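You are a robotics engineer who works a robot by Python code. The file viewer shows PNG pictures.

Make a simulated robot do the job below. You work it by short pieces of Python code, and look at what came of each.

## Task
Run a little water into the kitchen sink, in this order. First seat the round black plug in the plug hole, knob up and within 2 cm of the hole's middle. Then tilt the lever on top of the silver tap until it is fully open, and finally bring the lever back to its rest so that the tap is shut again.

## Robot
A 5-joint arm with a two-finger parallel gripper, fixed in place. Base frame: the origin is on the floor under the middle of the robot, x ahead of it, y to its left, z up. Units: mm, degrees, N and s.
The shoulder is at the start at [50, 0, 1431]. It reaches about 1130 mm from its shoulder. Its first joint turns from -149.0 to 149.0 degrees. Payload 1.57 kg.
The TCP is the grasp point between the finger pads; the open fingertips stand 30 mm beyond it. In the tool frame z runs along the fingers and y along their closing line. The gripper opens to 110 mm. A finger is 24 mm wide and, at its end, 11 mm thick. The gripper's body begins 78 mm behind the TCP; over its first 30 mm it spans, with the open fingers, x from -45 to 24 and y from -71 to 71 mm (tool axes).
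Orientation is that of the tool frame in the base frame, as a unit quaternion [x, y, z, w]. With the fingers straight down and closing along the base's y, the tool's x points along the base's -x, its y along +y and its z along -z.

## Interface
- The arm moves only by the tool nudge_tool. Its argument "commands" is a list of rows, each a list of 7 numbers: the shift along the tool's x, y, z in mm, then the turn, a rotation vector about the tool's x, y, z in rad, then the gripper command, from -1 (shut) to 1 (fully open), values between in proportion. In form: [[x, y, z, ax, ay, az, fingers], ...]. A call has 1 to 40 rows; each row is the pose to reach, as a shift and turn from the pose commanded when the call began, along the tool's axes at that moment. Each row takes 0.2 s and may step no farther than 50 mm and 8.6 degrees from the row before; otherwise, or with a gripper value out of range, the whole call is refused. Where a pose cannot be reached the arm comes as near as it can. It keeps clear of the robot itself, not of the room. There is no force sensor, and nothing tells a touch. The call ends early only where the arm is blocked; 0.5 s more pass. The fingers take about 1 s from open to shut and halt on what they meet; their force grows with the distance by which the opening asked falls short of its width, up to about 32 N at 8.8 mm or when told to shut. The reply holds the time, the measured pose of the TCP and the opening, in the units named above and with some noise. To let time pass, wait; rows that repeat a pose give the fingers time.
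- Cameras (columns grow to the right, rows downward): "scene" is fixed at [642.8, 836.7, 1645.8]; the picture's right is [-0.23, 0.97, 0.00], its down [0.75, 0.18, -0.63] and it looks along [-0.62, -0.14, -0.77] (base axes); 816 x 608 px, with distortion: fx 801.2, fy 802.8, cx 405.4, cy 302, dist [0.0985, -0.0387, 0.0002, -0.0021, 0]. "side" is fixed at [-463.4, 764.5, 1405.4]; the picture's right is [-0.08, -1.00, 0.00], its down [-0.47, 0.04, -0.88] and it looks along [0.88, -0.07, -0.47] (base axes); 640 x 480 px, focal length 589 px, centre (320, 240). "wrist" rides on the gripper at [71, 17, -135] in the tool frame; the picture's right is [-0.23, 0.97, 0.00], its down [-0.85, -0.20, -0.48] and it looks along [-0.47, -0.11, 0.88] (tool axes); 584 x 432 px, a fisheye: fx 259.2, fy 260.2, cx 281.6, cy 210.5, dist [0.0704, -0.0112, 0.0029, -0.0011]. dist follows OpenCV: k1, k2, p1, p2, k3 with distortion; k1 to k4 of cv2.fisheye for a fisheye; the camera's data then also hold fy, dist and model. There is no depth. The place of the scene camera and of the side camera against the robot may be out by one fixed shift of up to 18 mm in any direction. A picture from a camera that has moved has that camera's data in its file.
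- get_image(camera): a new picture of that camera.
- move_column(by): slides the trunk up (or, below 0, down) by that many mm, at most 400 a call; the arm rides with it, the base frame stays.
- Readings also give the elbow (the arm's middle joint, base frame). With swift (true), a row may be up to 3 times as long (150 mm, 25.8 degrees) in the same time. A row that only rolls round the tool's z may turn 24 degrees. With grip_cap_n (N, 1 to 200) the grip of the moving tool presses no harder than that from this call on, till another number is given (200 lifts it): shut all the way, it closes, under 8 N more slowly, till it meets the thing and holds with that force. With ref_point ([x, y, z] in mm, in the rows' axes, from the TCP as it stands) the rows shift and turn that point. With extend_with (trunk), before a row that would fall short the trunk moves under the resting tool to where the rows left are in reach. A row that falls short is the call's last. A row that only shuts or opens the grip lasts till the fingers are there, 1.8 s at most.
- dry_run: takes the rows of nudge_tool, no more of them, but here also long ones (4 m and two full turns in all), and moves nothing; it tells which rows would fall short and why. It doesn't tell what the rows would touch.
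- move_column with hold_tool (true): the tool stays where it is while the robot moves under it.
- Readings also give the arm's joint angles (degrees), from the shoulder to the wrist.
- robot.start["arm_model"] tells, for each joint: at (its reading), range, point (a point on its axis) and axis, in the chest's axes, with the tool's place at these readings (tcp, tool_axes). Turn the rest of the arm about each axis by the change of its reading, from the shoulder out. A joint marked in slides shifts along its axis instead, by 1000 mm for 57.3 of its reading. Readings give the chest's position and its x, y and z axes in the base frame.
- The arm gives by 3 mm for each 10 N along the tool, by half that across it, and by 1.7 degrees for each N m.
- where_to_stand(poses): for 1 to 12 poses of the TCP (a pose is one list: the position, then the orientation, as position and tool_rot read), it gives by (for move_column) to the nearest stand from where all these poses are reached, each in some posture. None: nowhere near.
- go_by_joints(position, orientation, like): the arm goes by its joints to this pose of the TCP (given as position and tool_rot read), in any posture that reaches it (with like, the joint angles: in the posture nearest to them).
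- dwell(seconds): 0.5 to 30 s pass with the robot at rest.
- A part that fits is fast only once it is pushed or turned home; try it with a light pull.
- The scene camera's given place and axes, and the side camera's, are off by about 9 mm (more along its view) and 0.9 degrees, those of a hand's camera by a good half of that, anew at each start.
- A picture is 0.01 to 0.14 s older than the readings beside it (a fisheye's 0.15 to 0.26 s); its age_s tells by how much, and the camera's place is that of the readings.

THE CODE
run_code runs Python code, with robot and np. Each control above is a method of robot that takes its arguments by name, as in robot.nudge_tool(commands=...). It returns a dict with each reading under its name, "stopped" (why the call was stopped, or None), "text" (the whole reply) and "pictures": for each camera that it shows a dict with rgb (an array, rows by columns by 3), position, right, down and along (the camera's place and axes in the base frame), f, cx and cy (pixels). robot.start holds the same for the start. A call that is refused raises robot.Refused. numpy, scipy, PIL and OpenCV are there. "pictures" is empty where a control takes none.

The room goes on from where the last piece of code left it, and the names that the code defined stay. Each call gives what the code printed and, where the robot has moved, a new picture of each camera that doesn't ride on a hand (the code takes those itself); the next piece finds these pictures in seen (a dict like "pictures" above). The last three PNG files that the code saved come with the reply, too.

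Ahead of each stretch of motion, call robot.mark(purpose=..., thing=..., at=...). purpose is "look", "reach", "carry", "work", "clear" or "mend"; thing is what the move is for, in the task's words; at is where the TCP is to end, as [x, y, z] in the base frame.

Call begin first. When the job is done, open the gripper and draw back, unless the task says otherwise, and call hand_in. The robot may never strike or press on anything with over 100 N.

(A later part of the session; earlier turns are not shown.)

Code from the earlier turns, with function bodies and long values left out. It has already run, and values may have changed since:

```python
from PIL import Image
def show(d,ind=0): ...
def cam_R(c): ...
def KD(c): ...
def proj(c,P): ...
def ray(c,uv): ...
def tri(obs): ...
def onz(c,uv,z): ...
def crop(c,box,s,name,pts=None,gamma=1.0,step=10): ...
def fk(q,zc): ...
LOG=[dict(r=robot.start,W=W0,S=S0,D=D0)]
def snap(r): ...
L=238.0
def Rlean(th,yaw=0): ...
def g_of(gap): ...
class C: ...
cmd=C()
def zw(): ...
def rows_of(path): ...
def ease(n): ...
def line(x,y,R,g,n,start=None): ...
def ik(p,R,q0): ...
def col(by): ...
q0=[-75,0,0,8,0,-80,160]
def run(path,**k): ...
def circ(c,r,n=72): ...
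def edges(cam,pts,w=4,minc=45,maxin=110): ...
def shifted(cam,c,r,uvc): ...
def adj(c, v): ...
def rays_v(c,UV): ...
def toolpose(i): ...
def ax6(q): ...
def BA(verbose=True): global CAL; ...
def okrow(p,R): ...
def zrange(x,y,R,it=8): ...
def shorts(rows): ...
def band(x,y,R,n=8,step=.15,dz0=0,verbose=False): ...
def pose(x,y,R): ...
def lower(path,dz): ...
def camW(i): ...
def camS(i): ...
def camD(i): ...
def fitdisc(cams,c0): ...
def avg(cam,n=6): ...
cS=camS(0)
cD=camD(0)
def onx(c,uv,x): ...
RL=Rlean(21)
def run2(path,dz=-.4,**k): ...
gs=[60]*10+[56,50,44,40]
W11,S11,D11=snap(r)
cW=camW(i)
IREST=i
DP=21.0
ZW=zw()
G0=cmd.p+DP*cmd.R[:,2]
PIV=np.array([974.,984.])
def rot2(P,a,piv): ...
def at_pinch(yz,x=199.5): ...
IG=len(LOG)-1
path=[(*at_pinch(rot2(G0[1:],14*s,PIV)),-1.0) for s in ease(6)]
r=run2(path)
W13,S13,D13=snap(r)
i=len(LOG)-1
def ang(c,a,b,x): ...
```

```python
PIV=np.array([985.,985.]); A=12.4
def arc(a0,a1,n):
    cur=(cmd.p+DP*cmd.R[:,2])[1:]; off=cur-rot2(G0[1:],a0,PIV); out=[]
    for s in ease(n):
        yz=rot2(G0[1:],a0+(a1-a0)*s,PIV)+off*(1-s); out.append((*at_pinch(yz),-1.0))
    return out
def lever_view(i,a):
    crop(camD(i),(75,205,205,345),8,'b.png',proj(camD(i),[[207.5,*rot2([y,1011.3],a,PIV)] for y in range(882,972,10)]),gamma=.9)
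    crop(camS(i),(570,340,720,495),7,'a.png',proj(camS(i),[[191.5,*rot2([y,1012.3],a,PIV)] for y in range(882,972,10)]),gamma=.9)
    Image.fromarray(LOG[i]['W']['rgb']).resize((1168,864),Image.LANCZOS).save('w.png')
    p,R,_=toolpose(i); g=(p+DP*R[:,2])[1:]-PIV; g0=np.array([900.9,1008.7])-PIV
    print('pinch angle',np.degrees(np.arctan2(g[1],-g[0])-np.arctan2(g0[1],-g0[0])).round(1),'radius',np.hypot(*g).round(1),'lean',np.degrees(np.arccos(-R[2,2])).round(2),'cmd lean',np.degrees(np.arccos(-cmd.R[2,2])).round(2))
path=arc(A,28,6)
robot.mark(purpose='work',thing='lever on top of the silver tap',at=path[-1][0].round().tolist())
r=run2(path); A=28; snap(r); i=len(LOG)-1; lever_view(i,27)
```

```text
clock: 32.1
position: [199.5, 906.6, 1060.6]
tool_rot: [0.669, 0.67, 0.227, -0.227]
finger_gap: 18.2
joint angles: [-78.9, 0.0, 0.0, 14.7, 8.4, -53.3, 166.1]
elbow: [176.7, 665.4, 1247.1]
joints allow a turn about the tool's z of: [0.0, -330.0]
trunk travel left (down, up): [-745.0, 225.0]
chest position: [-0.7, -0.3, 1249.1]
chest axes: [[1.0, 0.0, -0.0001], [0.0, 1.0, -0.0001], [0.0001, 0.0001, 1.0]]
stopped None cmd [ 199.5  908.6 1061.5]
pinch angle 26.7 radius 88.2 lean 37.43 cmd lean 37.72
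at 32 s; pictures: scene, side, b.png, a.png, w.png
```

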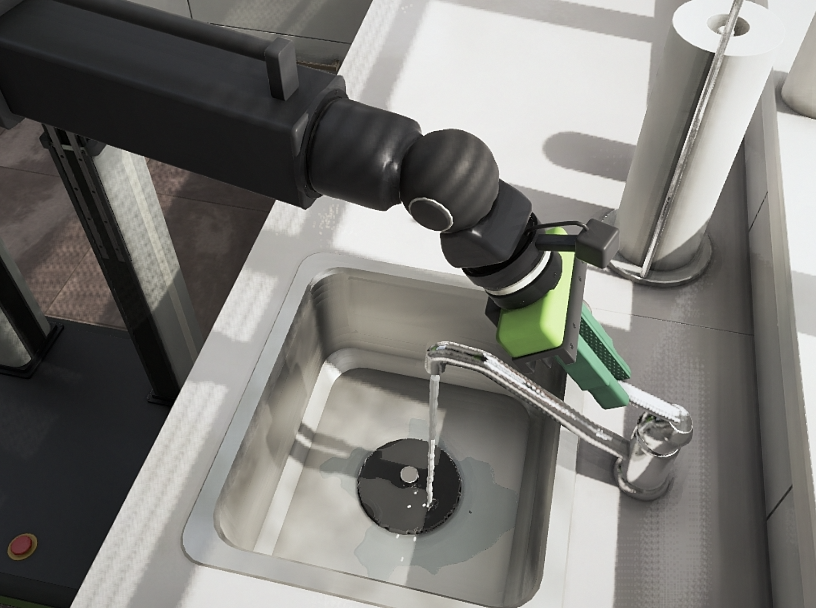

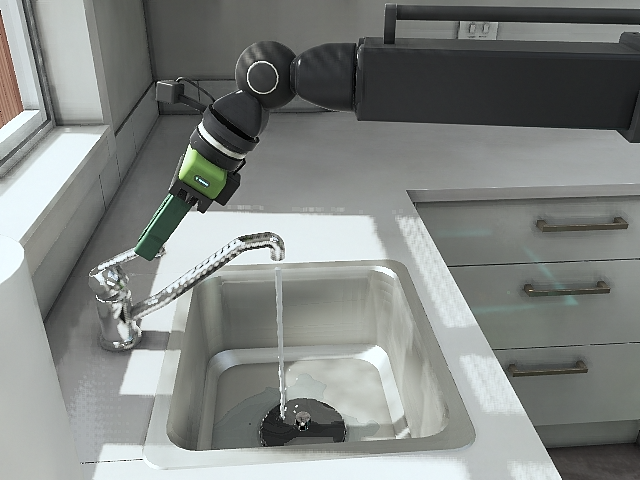

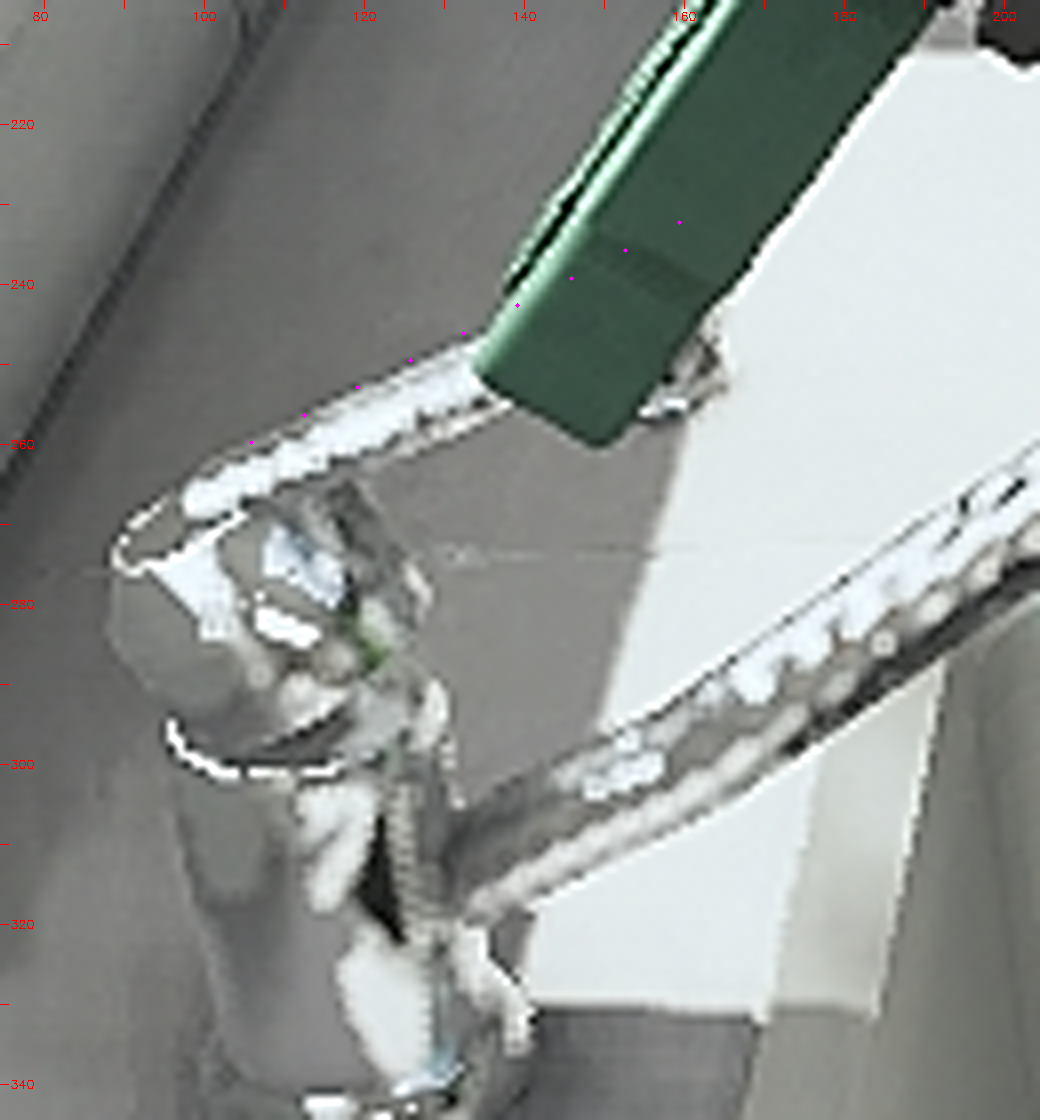

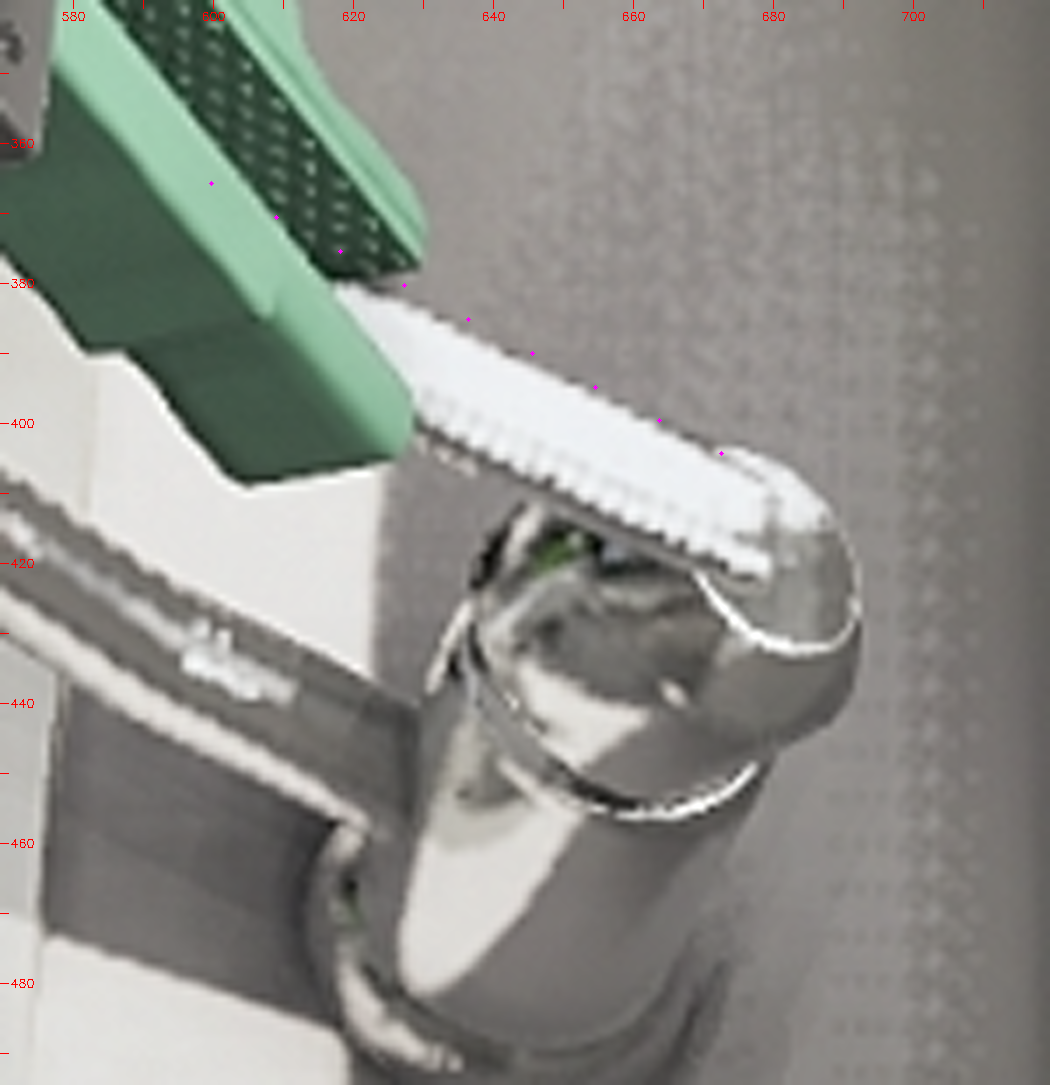

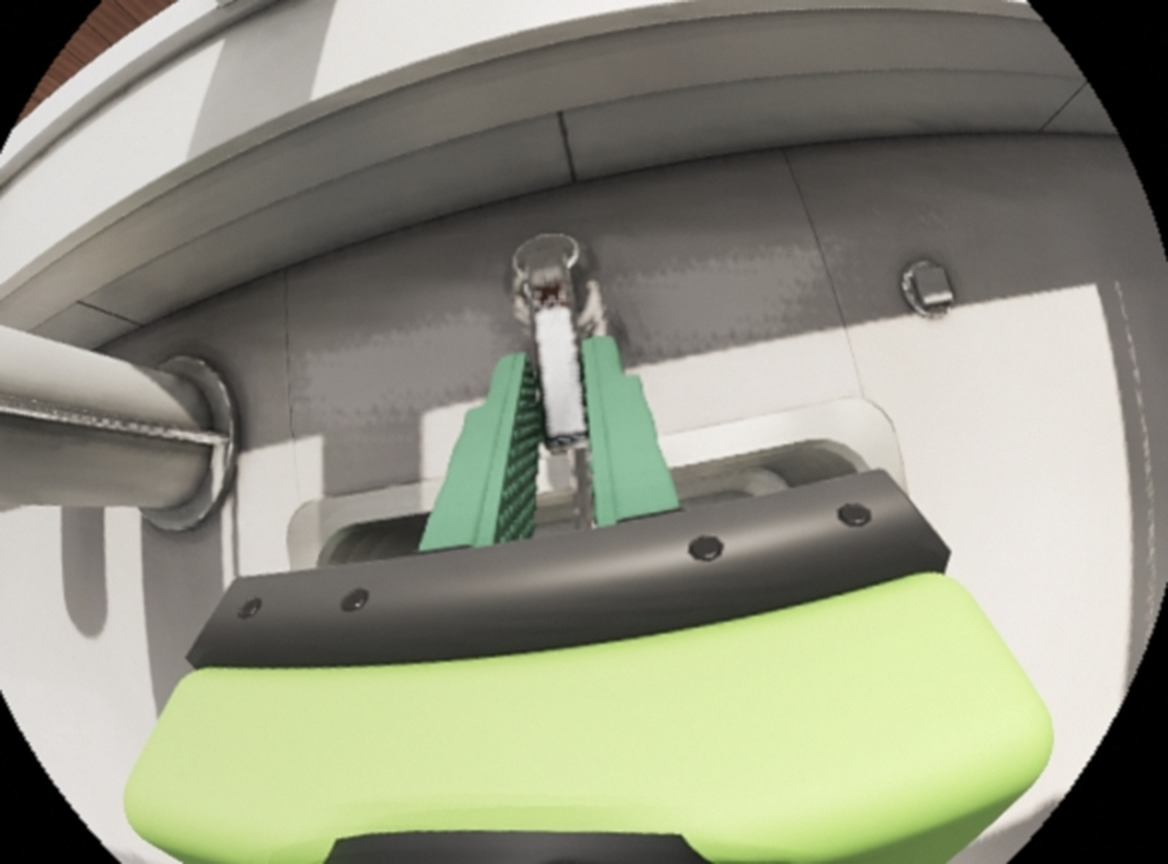

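```python
I25=i
path=arc(A,33,3)
robot.mark(purpose='work',thing='lever on top of the silver tap',at=path[-1][0].round().tolist())
r=run2(path); A=33; snap(r); i=len(LOG)-1; lever_view(i,27)
```

```text
clock: 33.0
position: [200.7, 912.7, 1066.3]
tool_rot: [0.666, 0.667, 0.237, -0.236]
finger_gap: 18.2
joint angles: [-78.9, 0.0, 0.0, 14.7, 8.8, -51.8, 165.7]
elbow: [179.5, 664.8, 1251.2]
joints allow a turn about the tool's z of: [0.0, -330.0]
trunk travel left (down, up): [-745.0, 225.0]
chest position: [0.1, 0.3, 1251.2]
chest axes: [[1.0, 0.0, -0.0001], [0.0, 1.0, 0.0001], [0.0001, -0.0001, 1.0]]
stopped None cmd [ 199.5  913.5 1066.4]
pinch angle 32.2 radius 88.9 lean 39.06 cmd lean 39.6
at 33 s; pictures: scene, side, b.png, a.png, w.png
```

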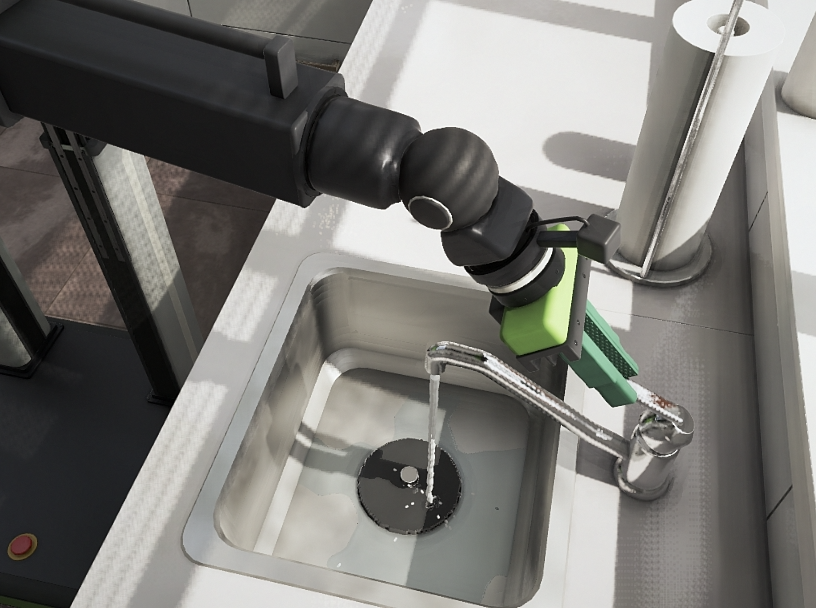

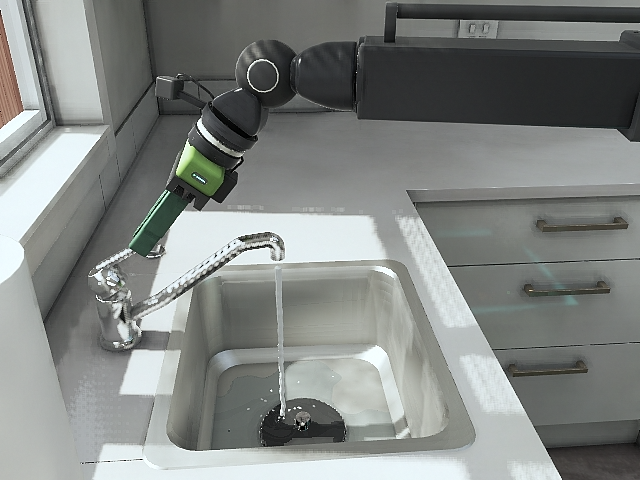

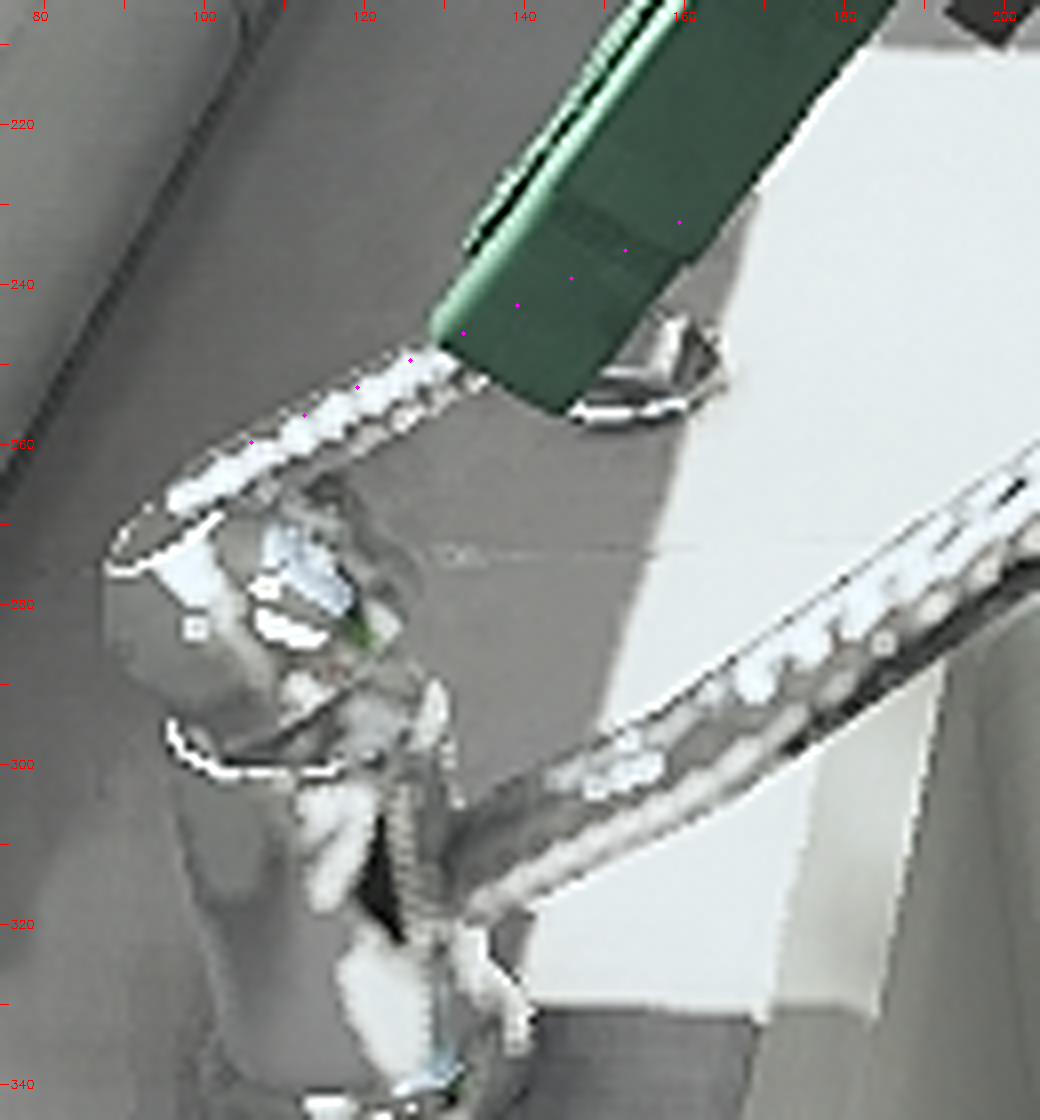

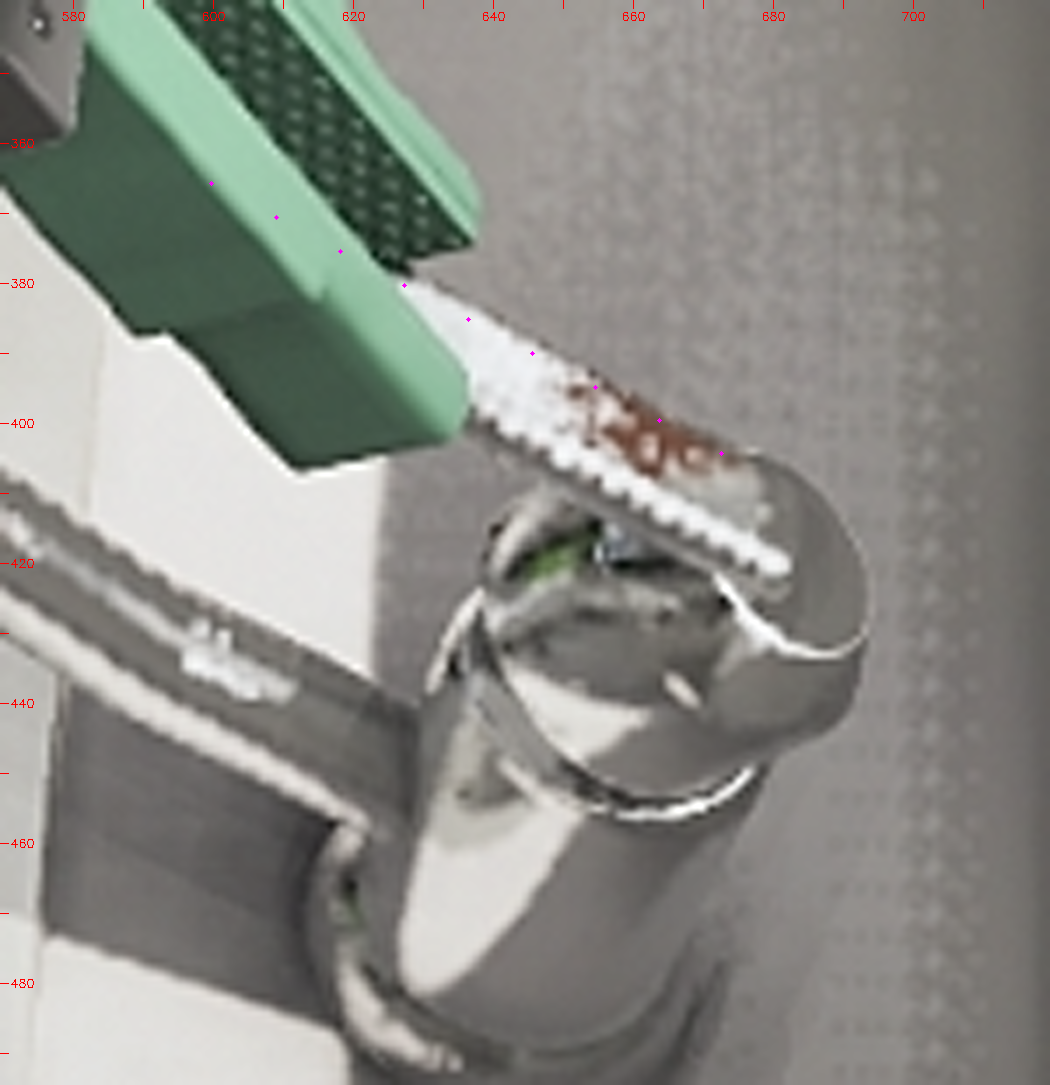

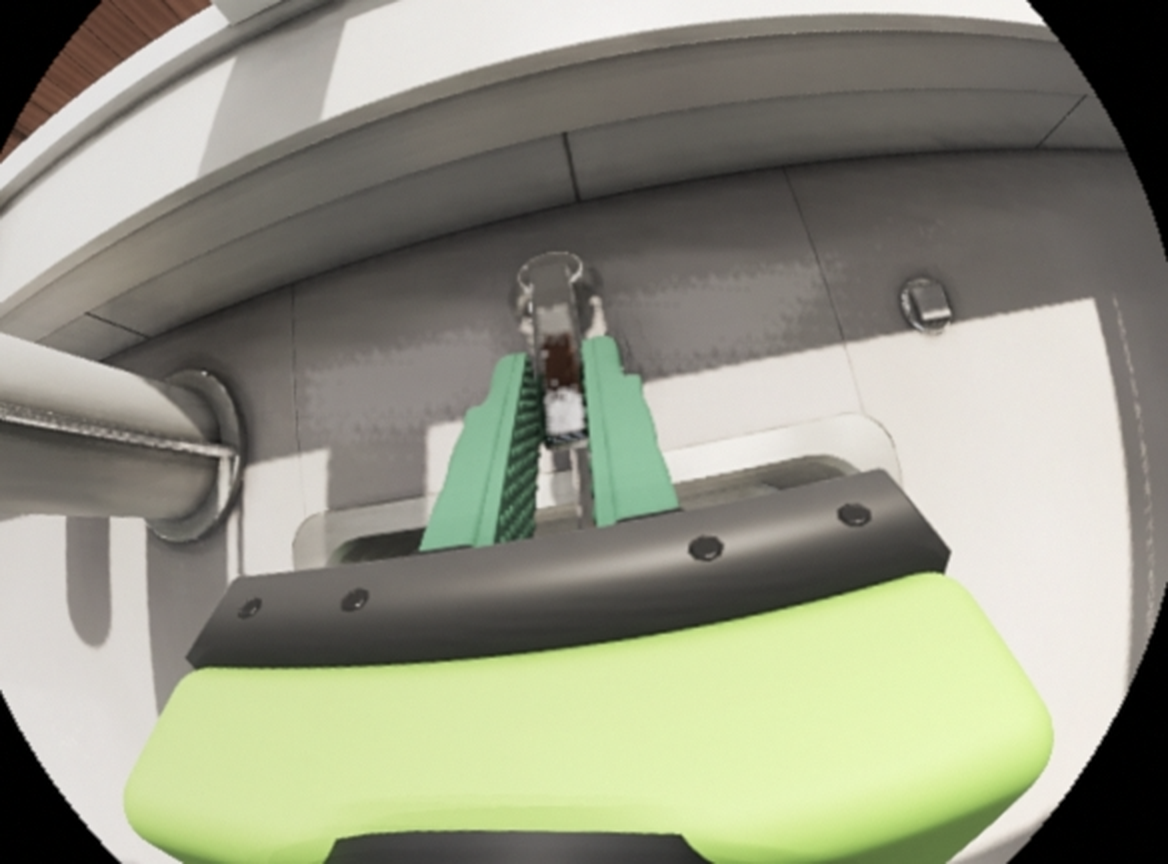

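```python
I30=i
path=arc(A,39,3)
robot.mark(purpose='work',thing='lever on top of the silver tap',at=path[-1][0].round().tolist())
r=run2(path); A=39; snap(r); i=len(LOG)-1; lever_view(i,30)
```

```text
clock: 34.1
position: [200.7, 917.7, 1069.9]
tool_rot: [0.663, 0.664, 0.246, -0.245]
finger_gap: 18.1
joint angles: [-78.9, 0.0, 0.0, 14.7, 9.3, -50.3, 165.4]
elbow: [177.9, 663.3, 1250.1]
joints allow a turn about the tool's z of: [0.0, 0.0]
trunk travel left (down, up): [-745.0, 225.0]
chest position: [0.2, 0.4, 1251.1]
chest axes: [[1.0, 0.0, -0.0002], [0.0, 1.0, 0.0], [0.0002, 0.0, 1.0]]
stopped None cmd [ 199.5  920.2 1071.7]
pinch angle 36.5 radius 88.0 lean 40.59 cmd lean 41.54
at 34 s; pictures: scene, side, b.png, a.png, w.png
```

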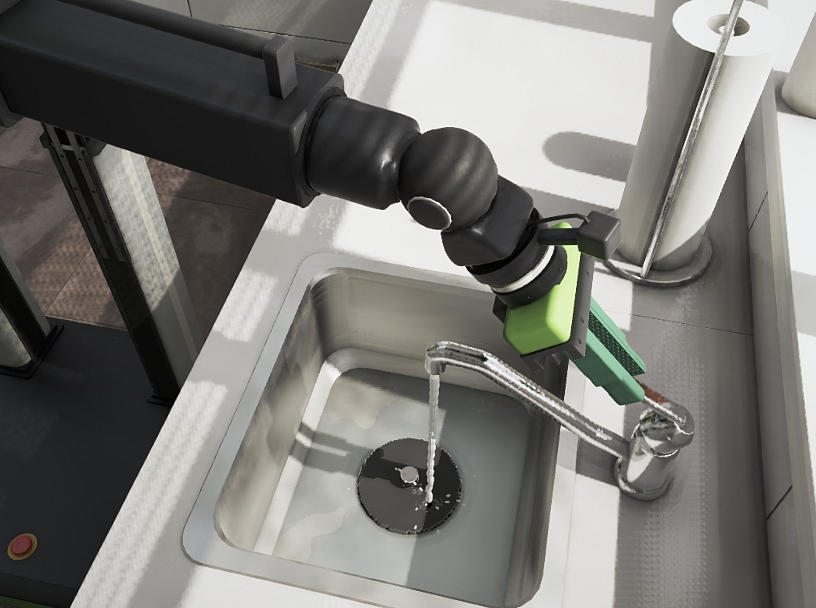

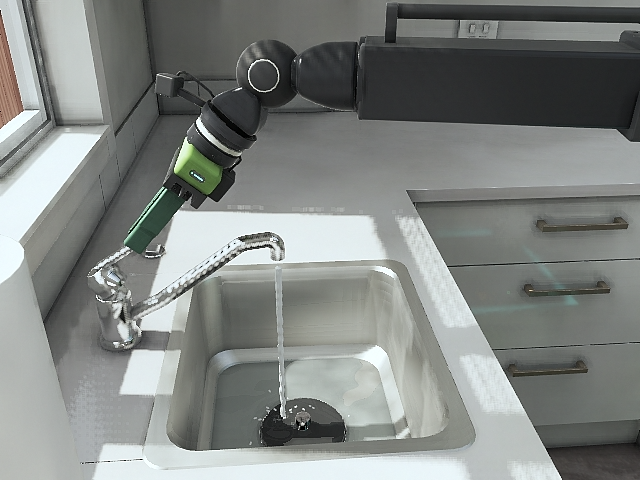

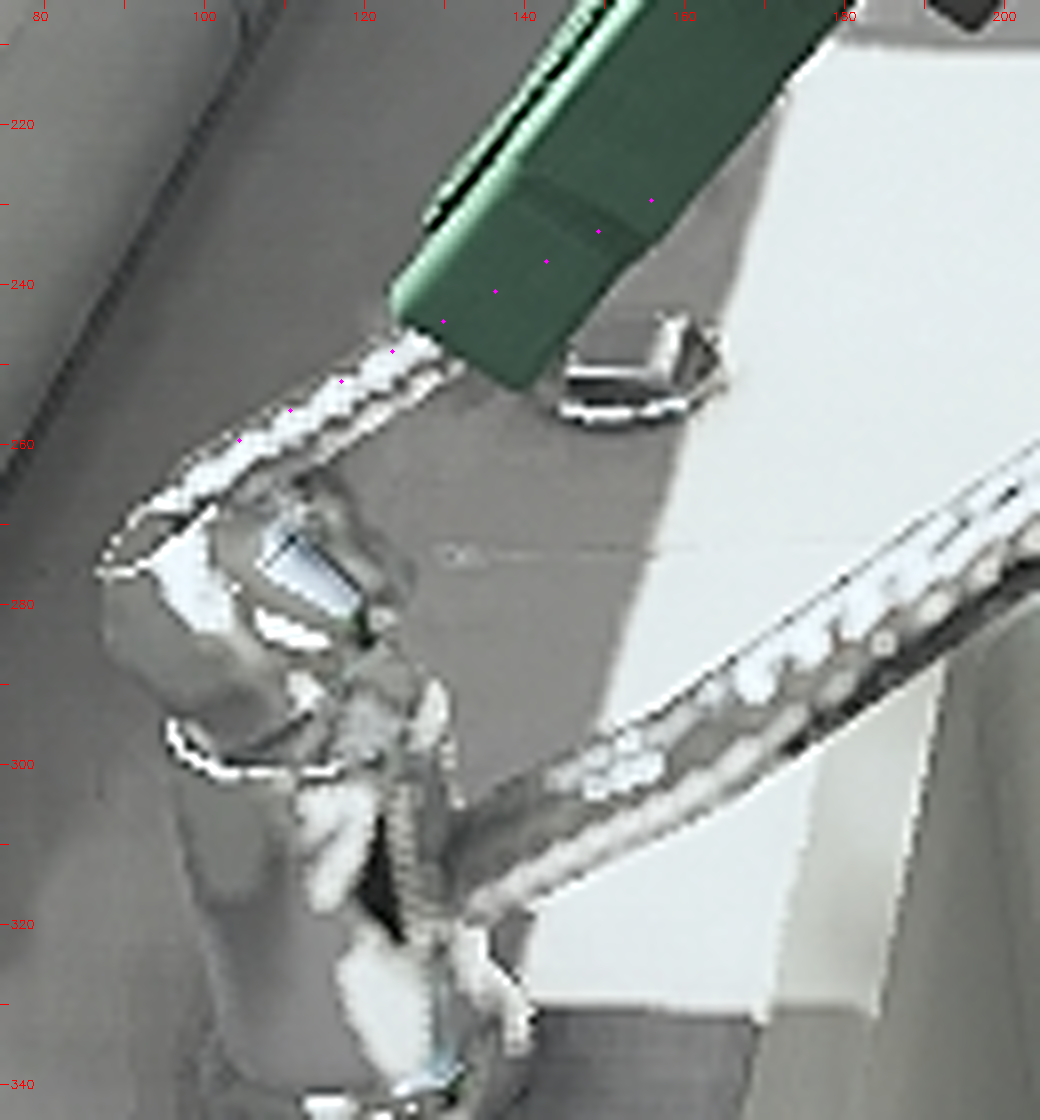

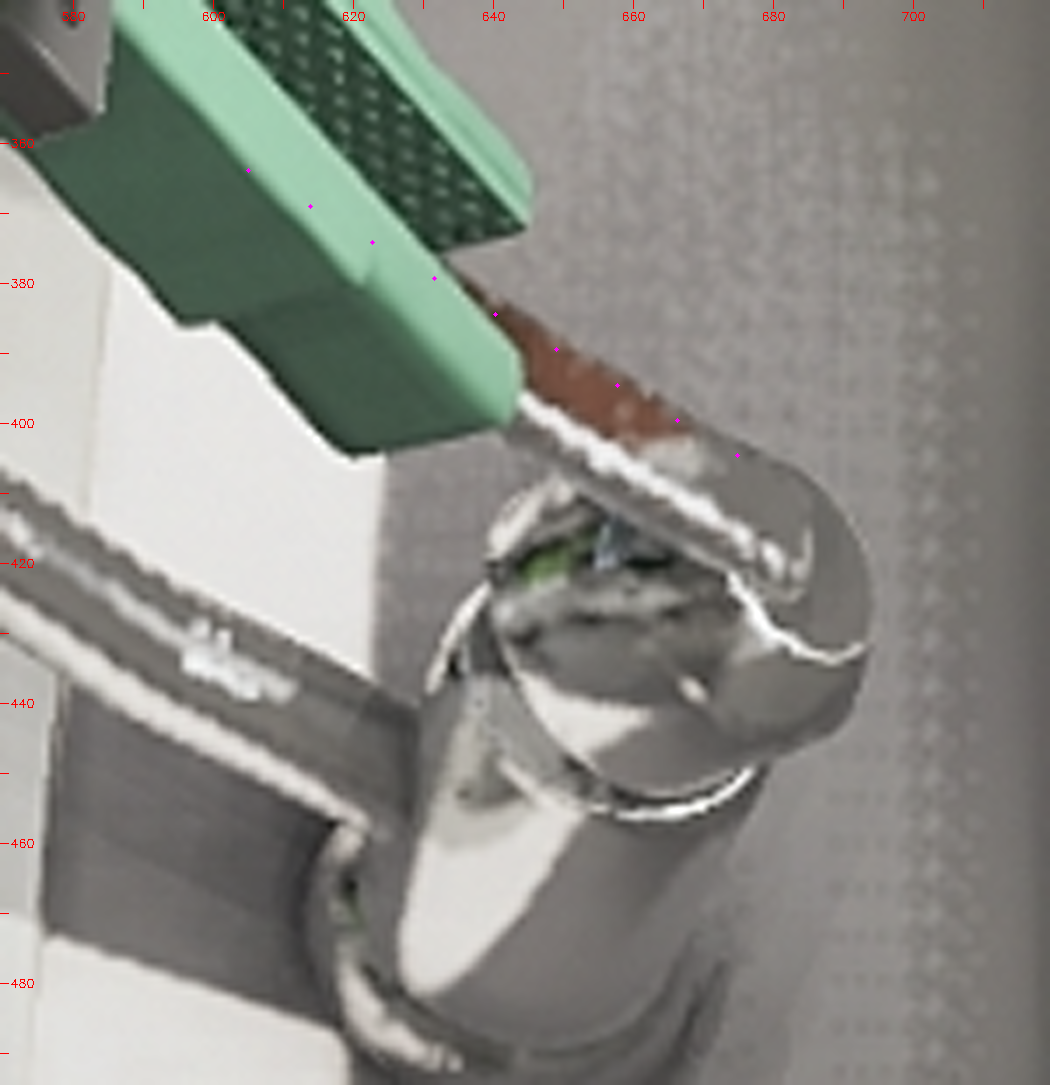

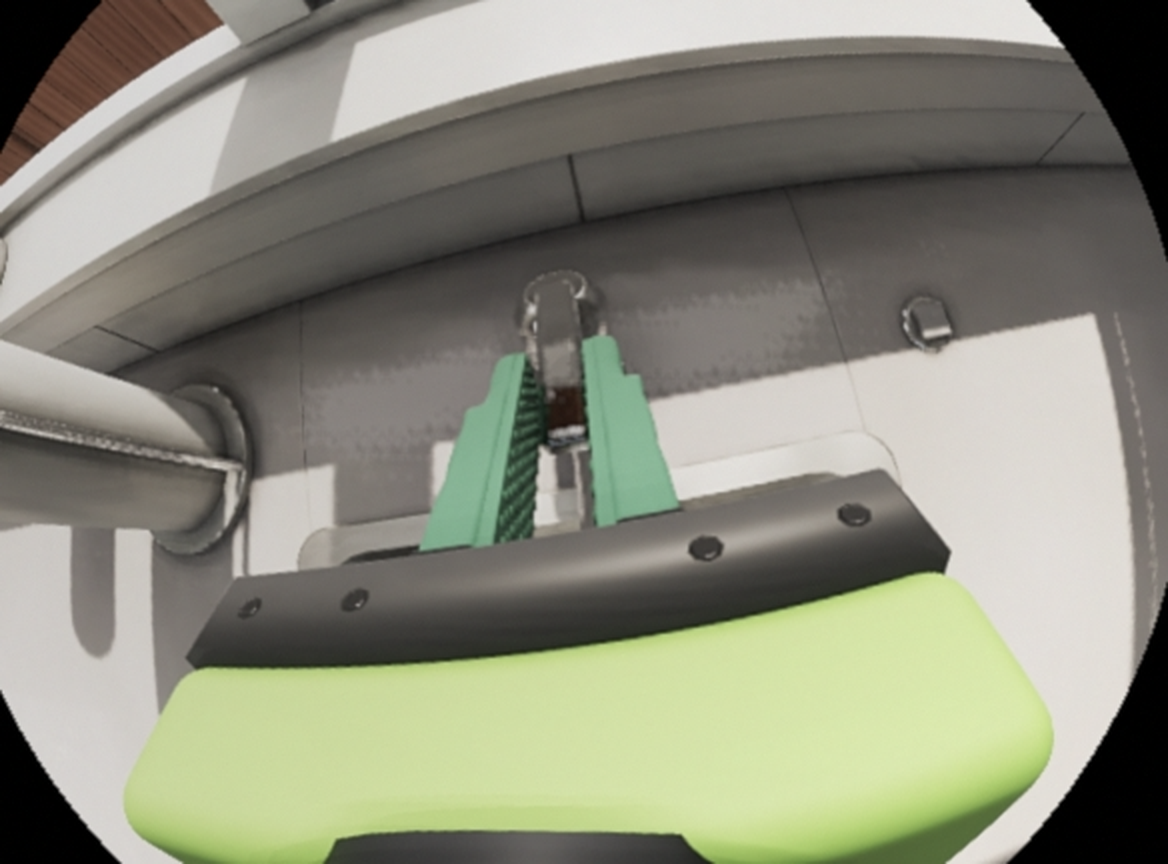

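```python
I34=i
b=band(*cmd.p[:2],cmd.R,0,.15); print(b)
dz=float(np.clip(b[1],-1.5,1.5)) if np.isfinite(b[1]) else -.4
path=arc(A,44,3)
robot.mark(purpose='work',thing='lever on top of the silver tap',at=path[-1][0].round().tolist())
r=run2(path,dz=dz); A=44; snap(r); i=len(LOG)-1; lever_view(i,34)
t=[]
for k in (I30,I34,i):
    crop(camS(k),(620,360,700,465),5,'t.png'); a=np.array(Image.open('t.png')); crop(camD(k),(80,230,160,310),5,'t.png'); t.append(np.vstack([a,np.array(Image.open('t.png'))]))
Image.fromarray(np.hstack(t)).save('t.png')
```

```text
(array([-2.78,  5.18]), 1.2)
clock: 35.3
position: [199.7, 923.3, 1074.4]
tool_rot: [0.659, 0.661, 0.255, -0.253]
finger_gap: 18.2
joint angles: [-78.9, 0.0, 0.0, 14.7, 9.8, -48.8, 165.1]
elbow: [176.9, 664.9, 1252.6]
joints allow a turn about the tool's z of: [0.0, -330.0]
trunk travel left (down, up): [-745.0, 225.0]
chest position: [0.1, 0.1, 1251.2]
chest axes: [[1.0, 0.0, -0.0001], [0.0, 1.0, 0.0003], [0.0001, -0.0003, 1.0]]
stopped None cmd [ 199.5  926.2 1077.1]
pinch angle 41.2 radius 88.4 lean 42.12 cmd lean 42.91
at 35 s; pictures: scene, side, a.png, w.png, t.png
```

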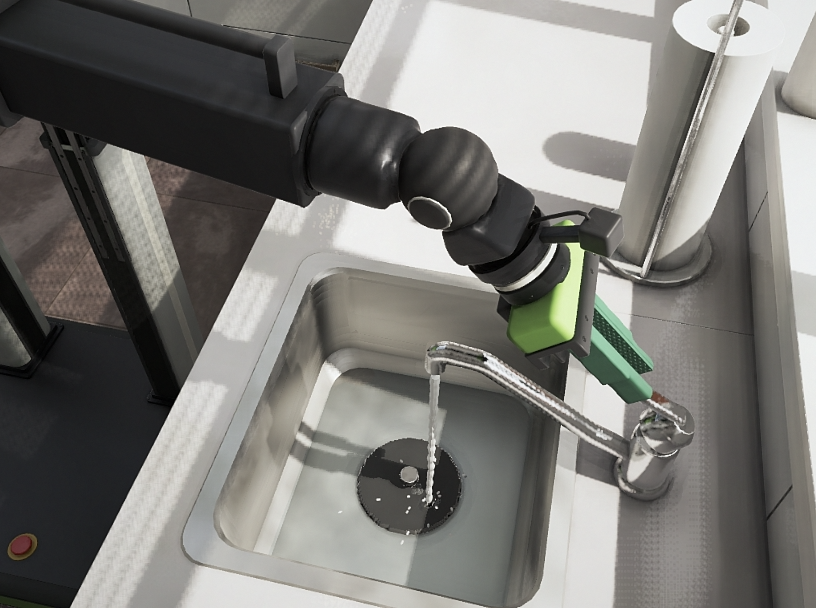

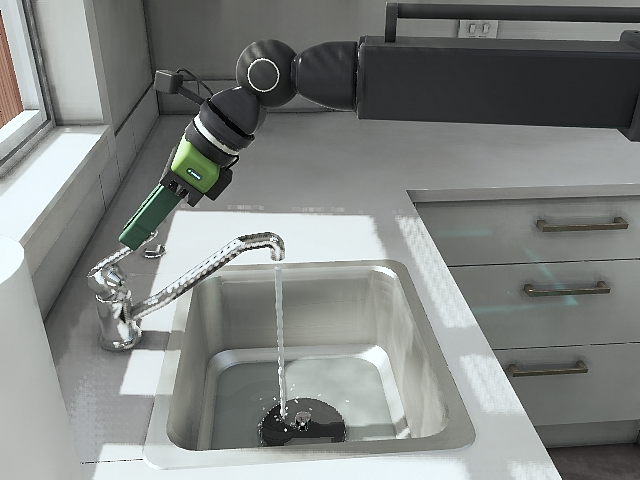

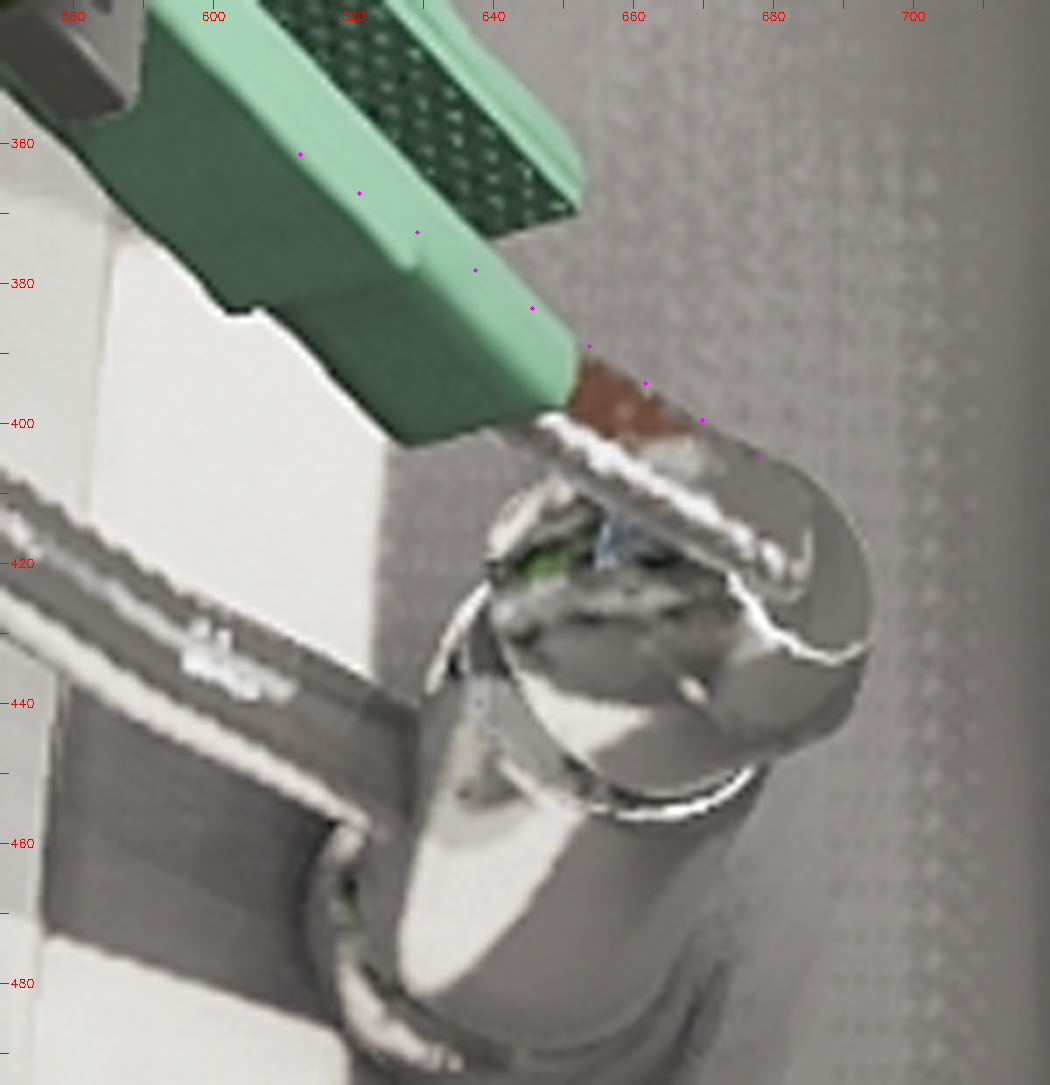

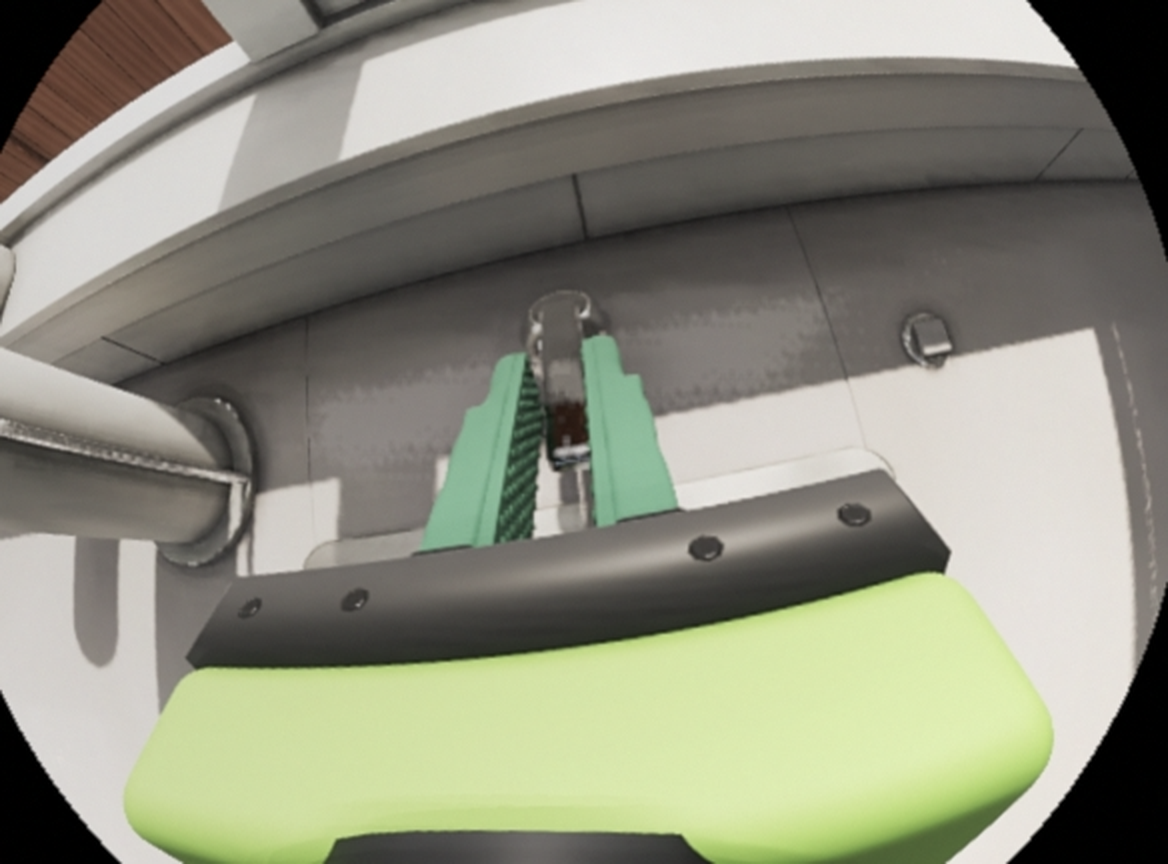

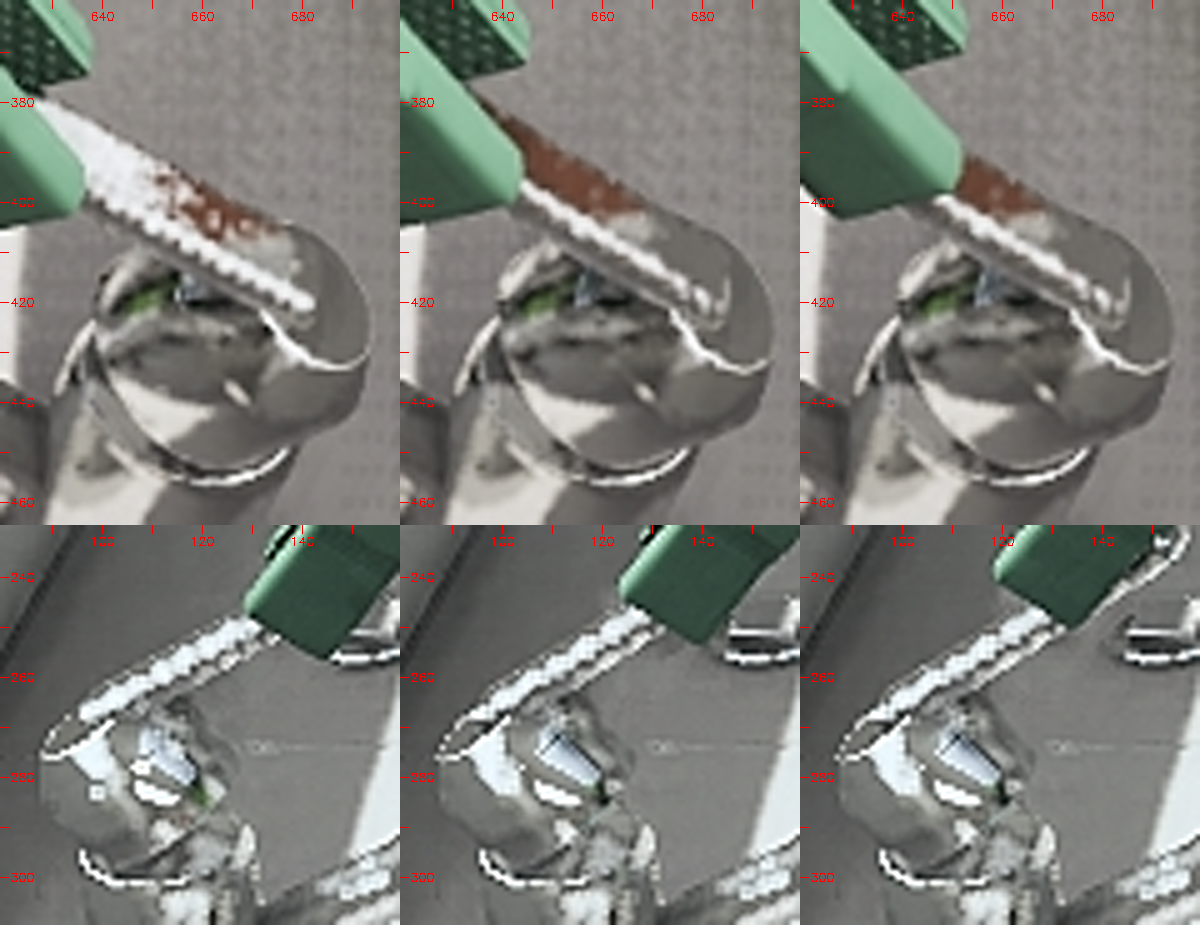

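```python
b=band(*cmd.p[:2],cmd.R,0,.15); print(b, 'zw cmd',zw())
p,R,_=toolpose(len(LOG)-1)
CT=np.array([-7.,0,19.])
Cw=(p+R@CT)[1:]; print('contact now',Cw,'at rest',rot2(Cw,-34,PIV))
from scipy.optimize import brentq
ZW=zw()+(b[1] if np.isfinite(b[1]) else 0)*0.5; print(ZW)
def at_contact(yz,x=199.5):
    th=brentq(lambda t:ZW+(Rlean(t)@(CT+[0,0,L]))[2]-yz[1],5,70); R=Rlean(th)
    return np.array([x,*yz])-R@CT,R
off=(cmd.p+cmd.R@CT)[1:]-Cw
path=[(*at_contact(rot2(Cw,-38*s,PIV)+off*max(0,1-3*s)),-1.0) for s in ease(11)]
for p_,R_,g in path[::2]: print(p_.round(1),np.degrees(np.arccos(-R_[2,2])).round(1))
# where does the end of the path lie in the reachable band?
res=[]
for sg in(-1,1):
    s,t=shorts(rows_of(path+[(path[-1][0]+[0,0,sg*.2*(k+1)],path[-1][1],-1) for k in range(29)])); res.append(sg*.2*(s[0]-11-.5) if s else np.nan)
print('end band',res)
ce=np.mean(res); assert abs(ce)<2
path=[(p_+[0,0,ce*s],R_,g) for (p_,R_,g),s in zip(path,ease(11))]
robot.mark(purpose='work',thing='lever on top of the silver tap',at=path[-1][0].round().tolist())
r=run(path); snap(r); i=len(LOG)-1
t=[]
for k in (IREST,i):
    crop(camS(k),(590,385,700,470),6,'t.png'); a=np.array(Image.open('t.png')); crop(camD(k),(85,245,195,315),6,'t.png'); t.append(np.vstack([a,np.array(Image.open('t.png'))]))
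Image.fromarray(np.hstack(t)).save('t.png')
Image.fromarray(LOG[i]['W']['rgb']).resize((1168,864),Image.LANCZOS).save('w.png')
```

```text
(array([-3.97,  3.68]), -0.15) zw cmd 1250.2000754188857
contact now [ 930.27403793 1055.84395515] at rest [ 900.01468428 1013.12993099]
1250.1250754188857
[ 199.5  924.9 1075. ] 42.6
[ 199.5  916.9 1068.4] 40.2
[ 199.5  907.1 1057. ] 35.8
[ 199.5  901.  1043.8] 29.9
[ 199.5  898.4 1032.3] 23.8
[ 199.5  898.1 1027.4] 20.6
end band [-3.3000000000000003, 2.7]
clock: 38.1
position: [198.4, 897.9, 1030.0]
tool_rot: [0.694, 0.695, 0.133, -0.131]
finger_gap: 18.2
joint angles: [-79.6, 0.0, 0.0, 17.5, 3.9, -68.9, 168.8]
elbow: [181.4, 712.7, 1251.2]
joints allow a turn about the tool's z of: [0.0, -340.0]
trunk travel left (down, up): [-745.0, 225.0]
chest position: [0.7, -1.6, 1249.1]
chest axes: [[1.0, 0.0, 0.0002], [0.0, 1.0, 0.0009], [-0.0002, -0.0009, 1.0]]
stopped None cmd [ 199.5  898.1 1027.1]
at 38 s; pictures: scene, side, t.png, w.png
```

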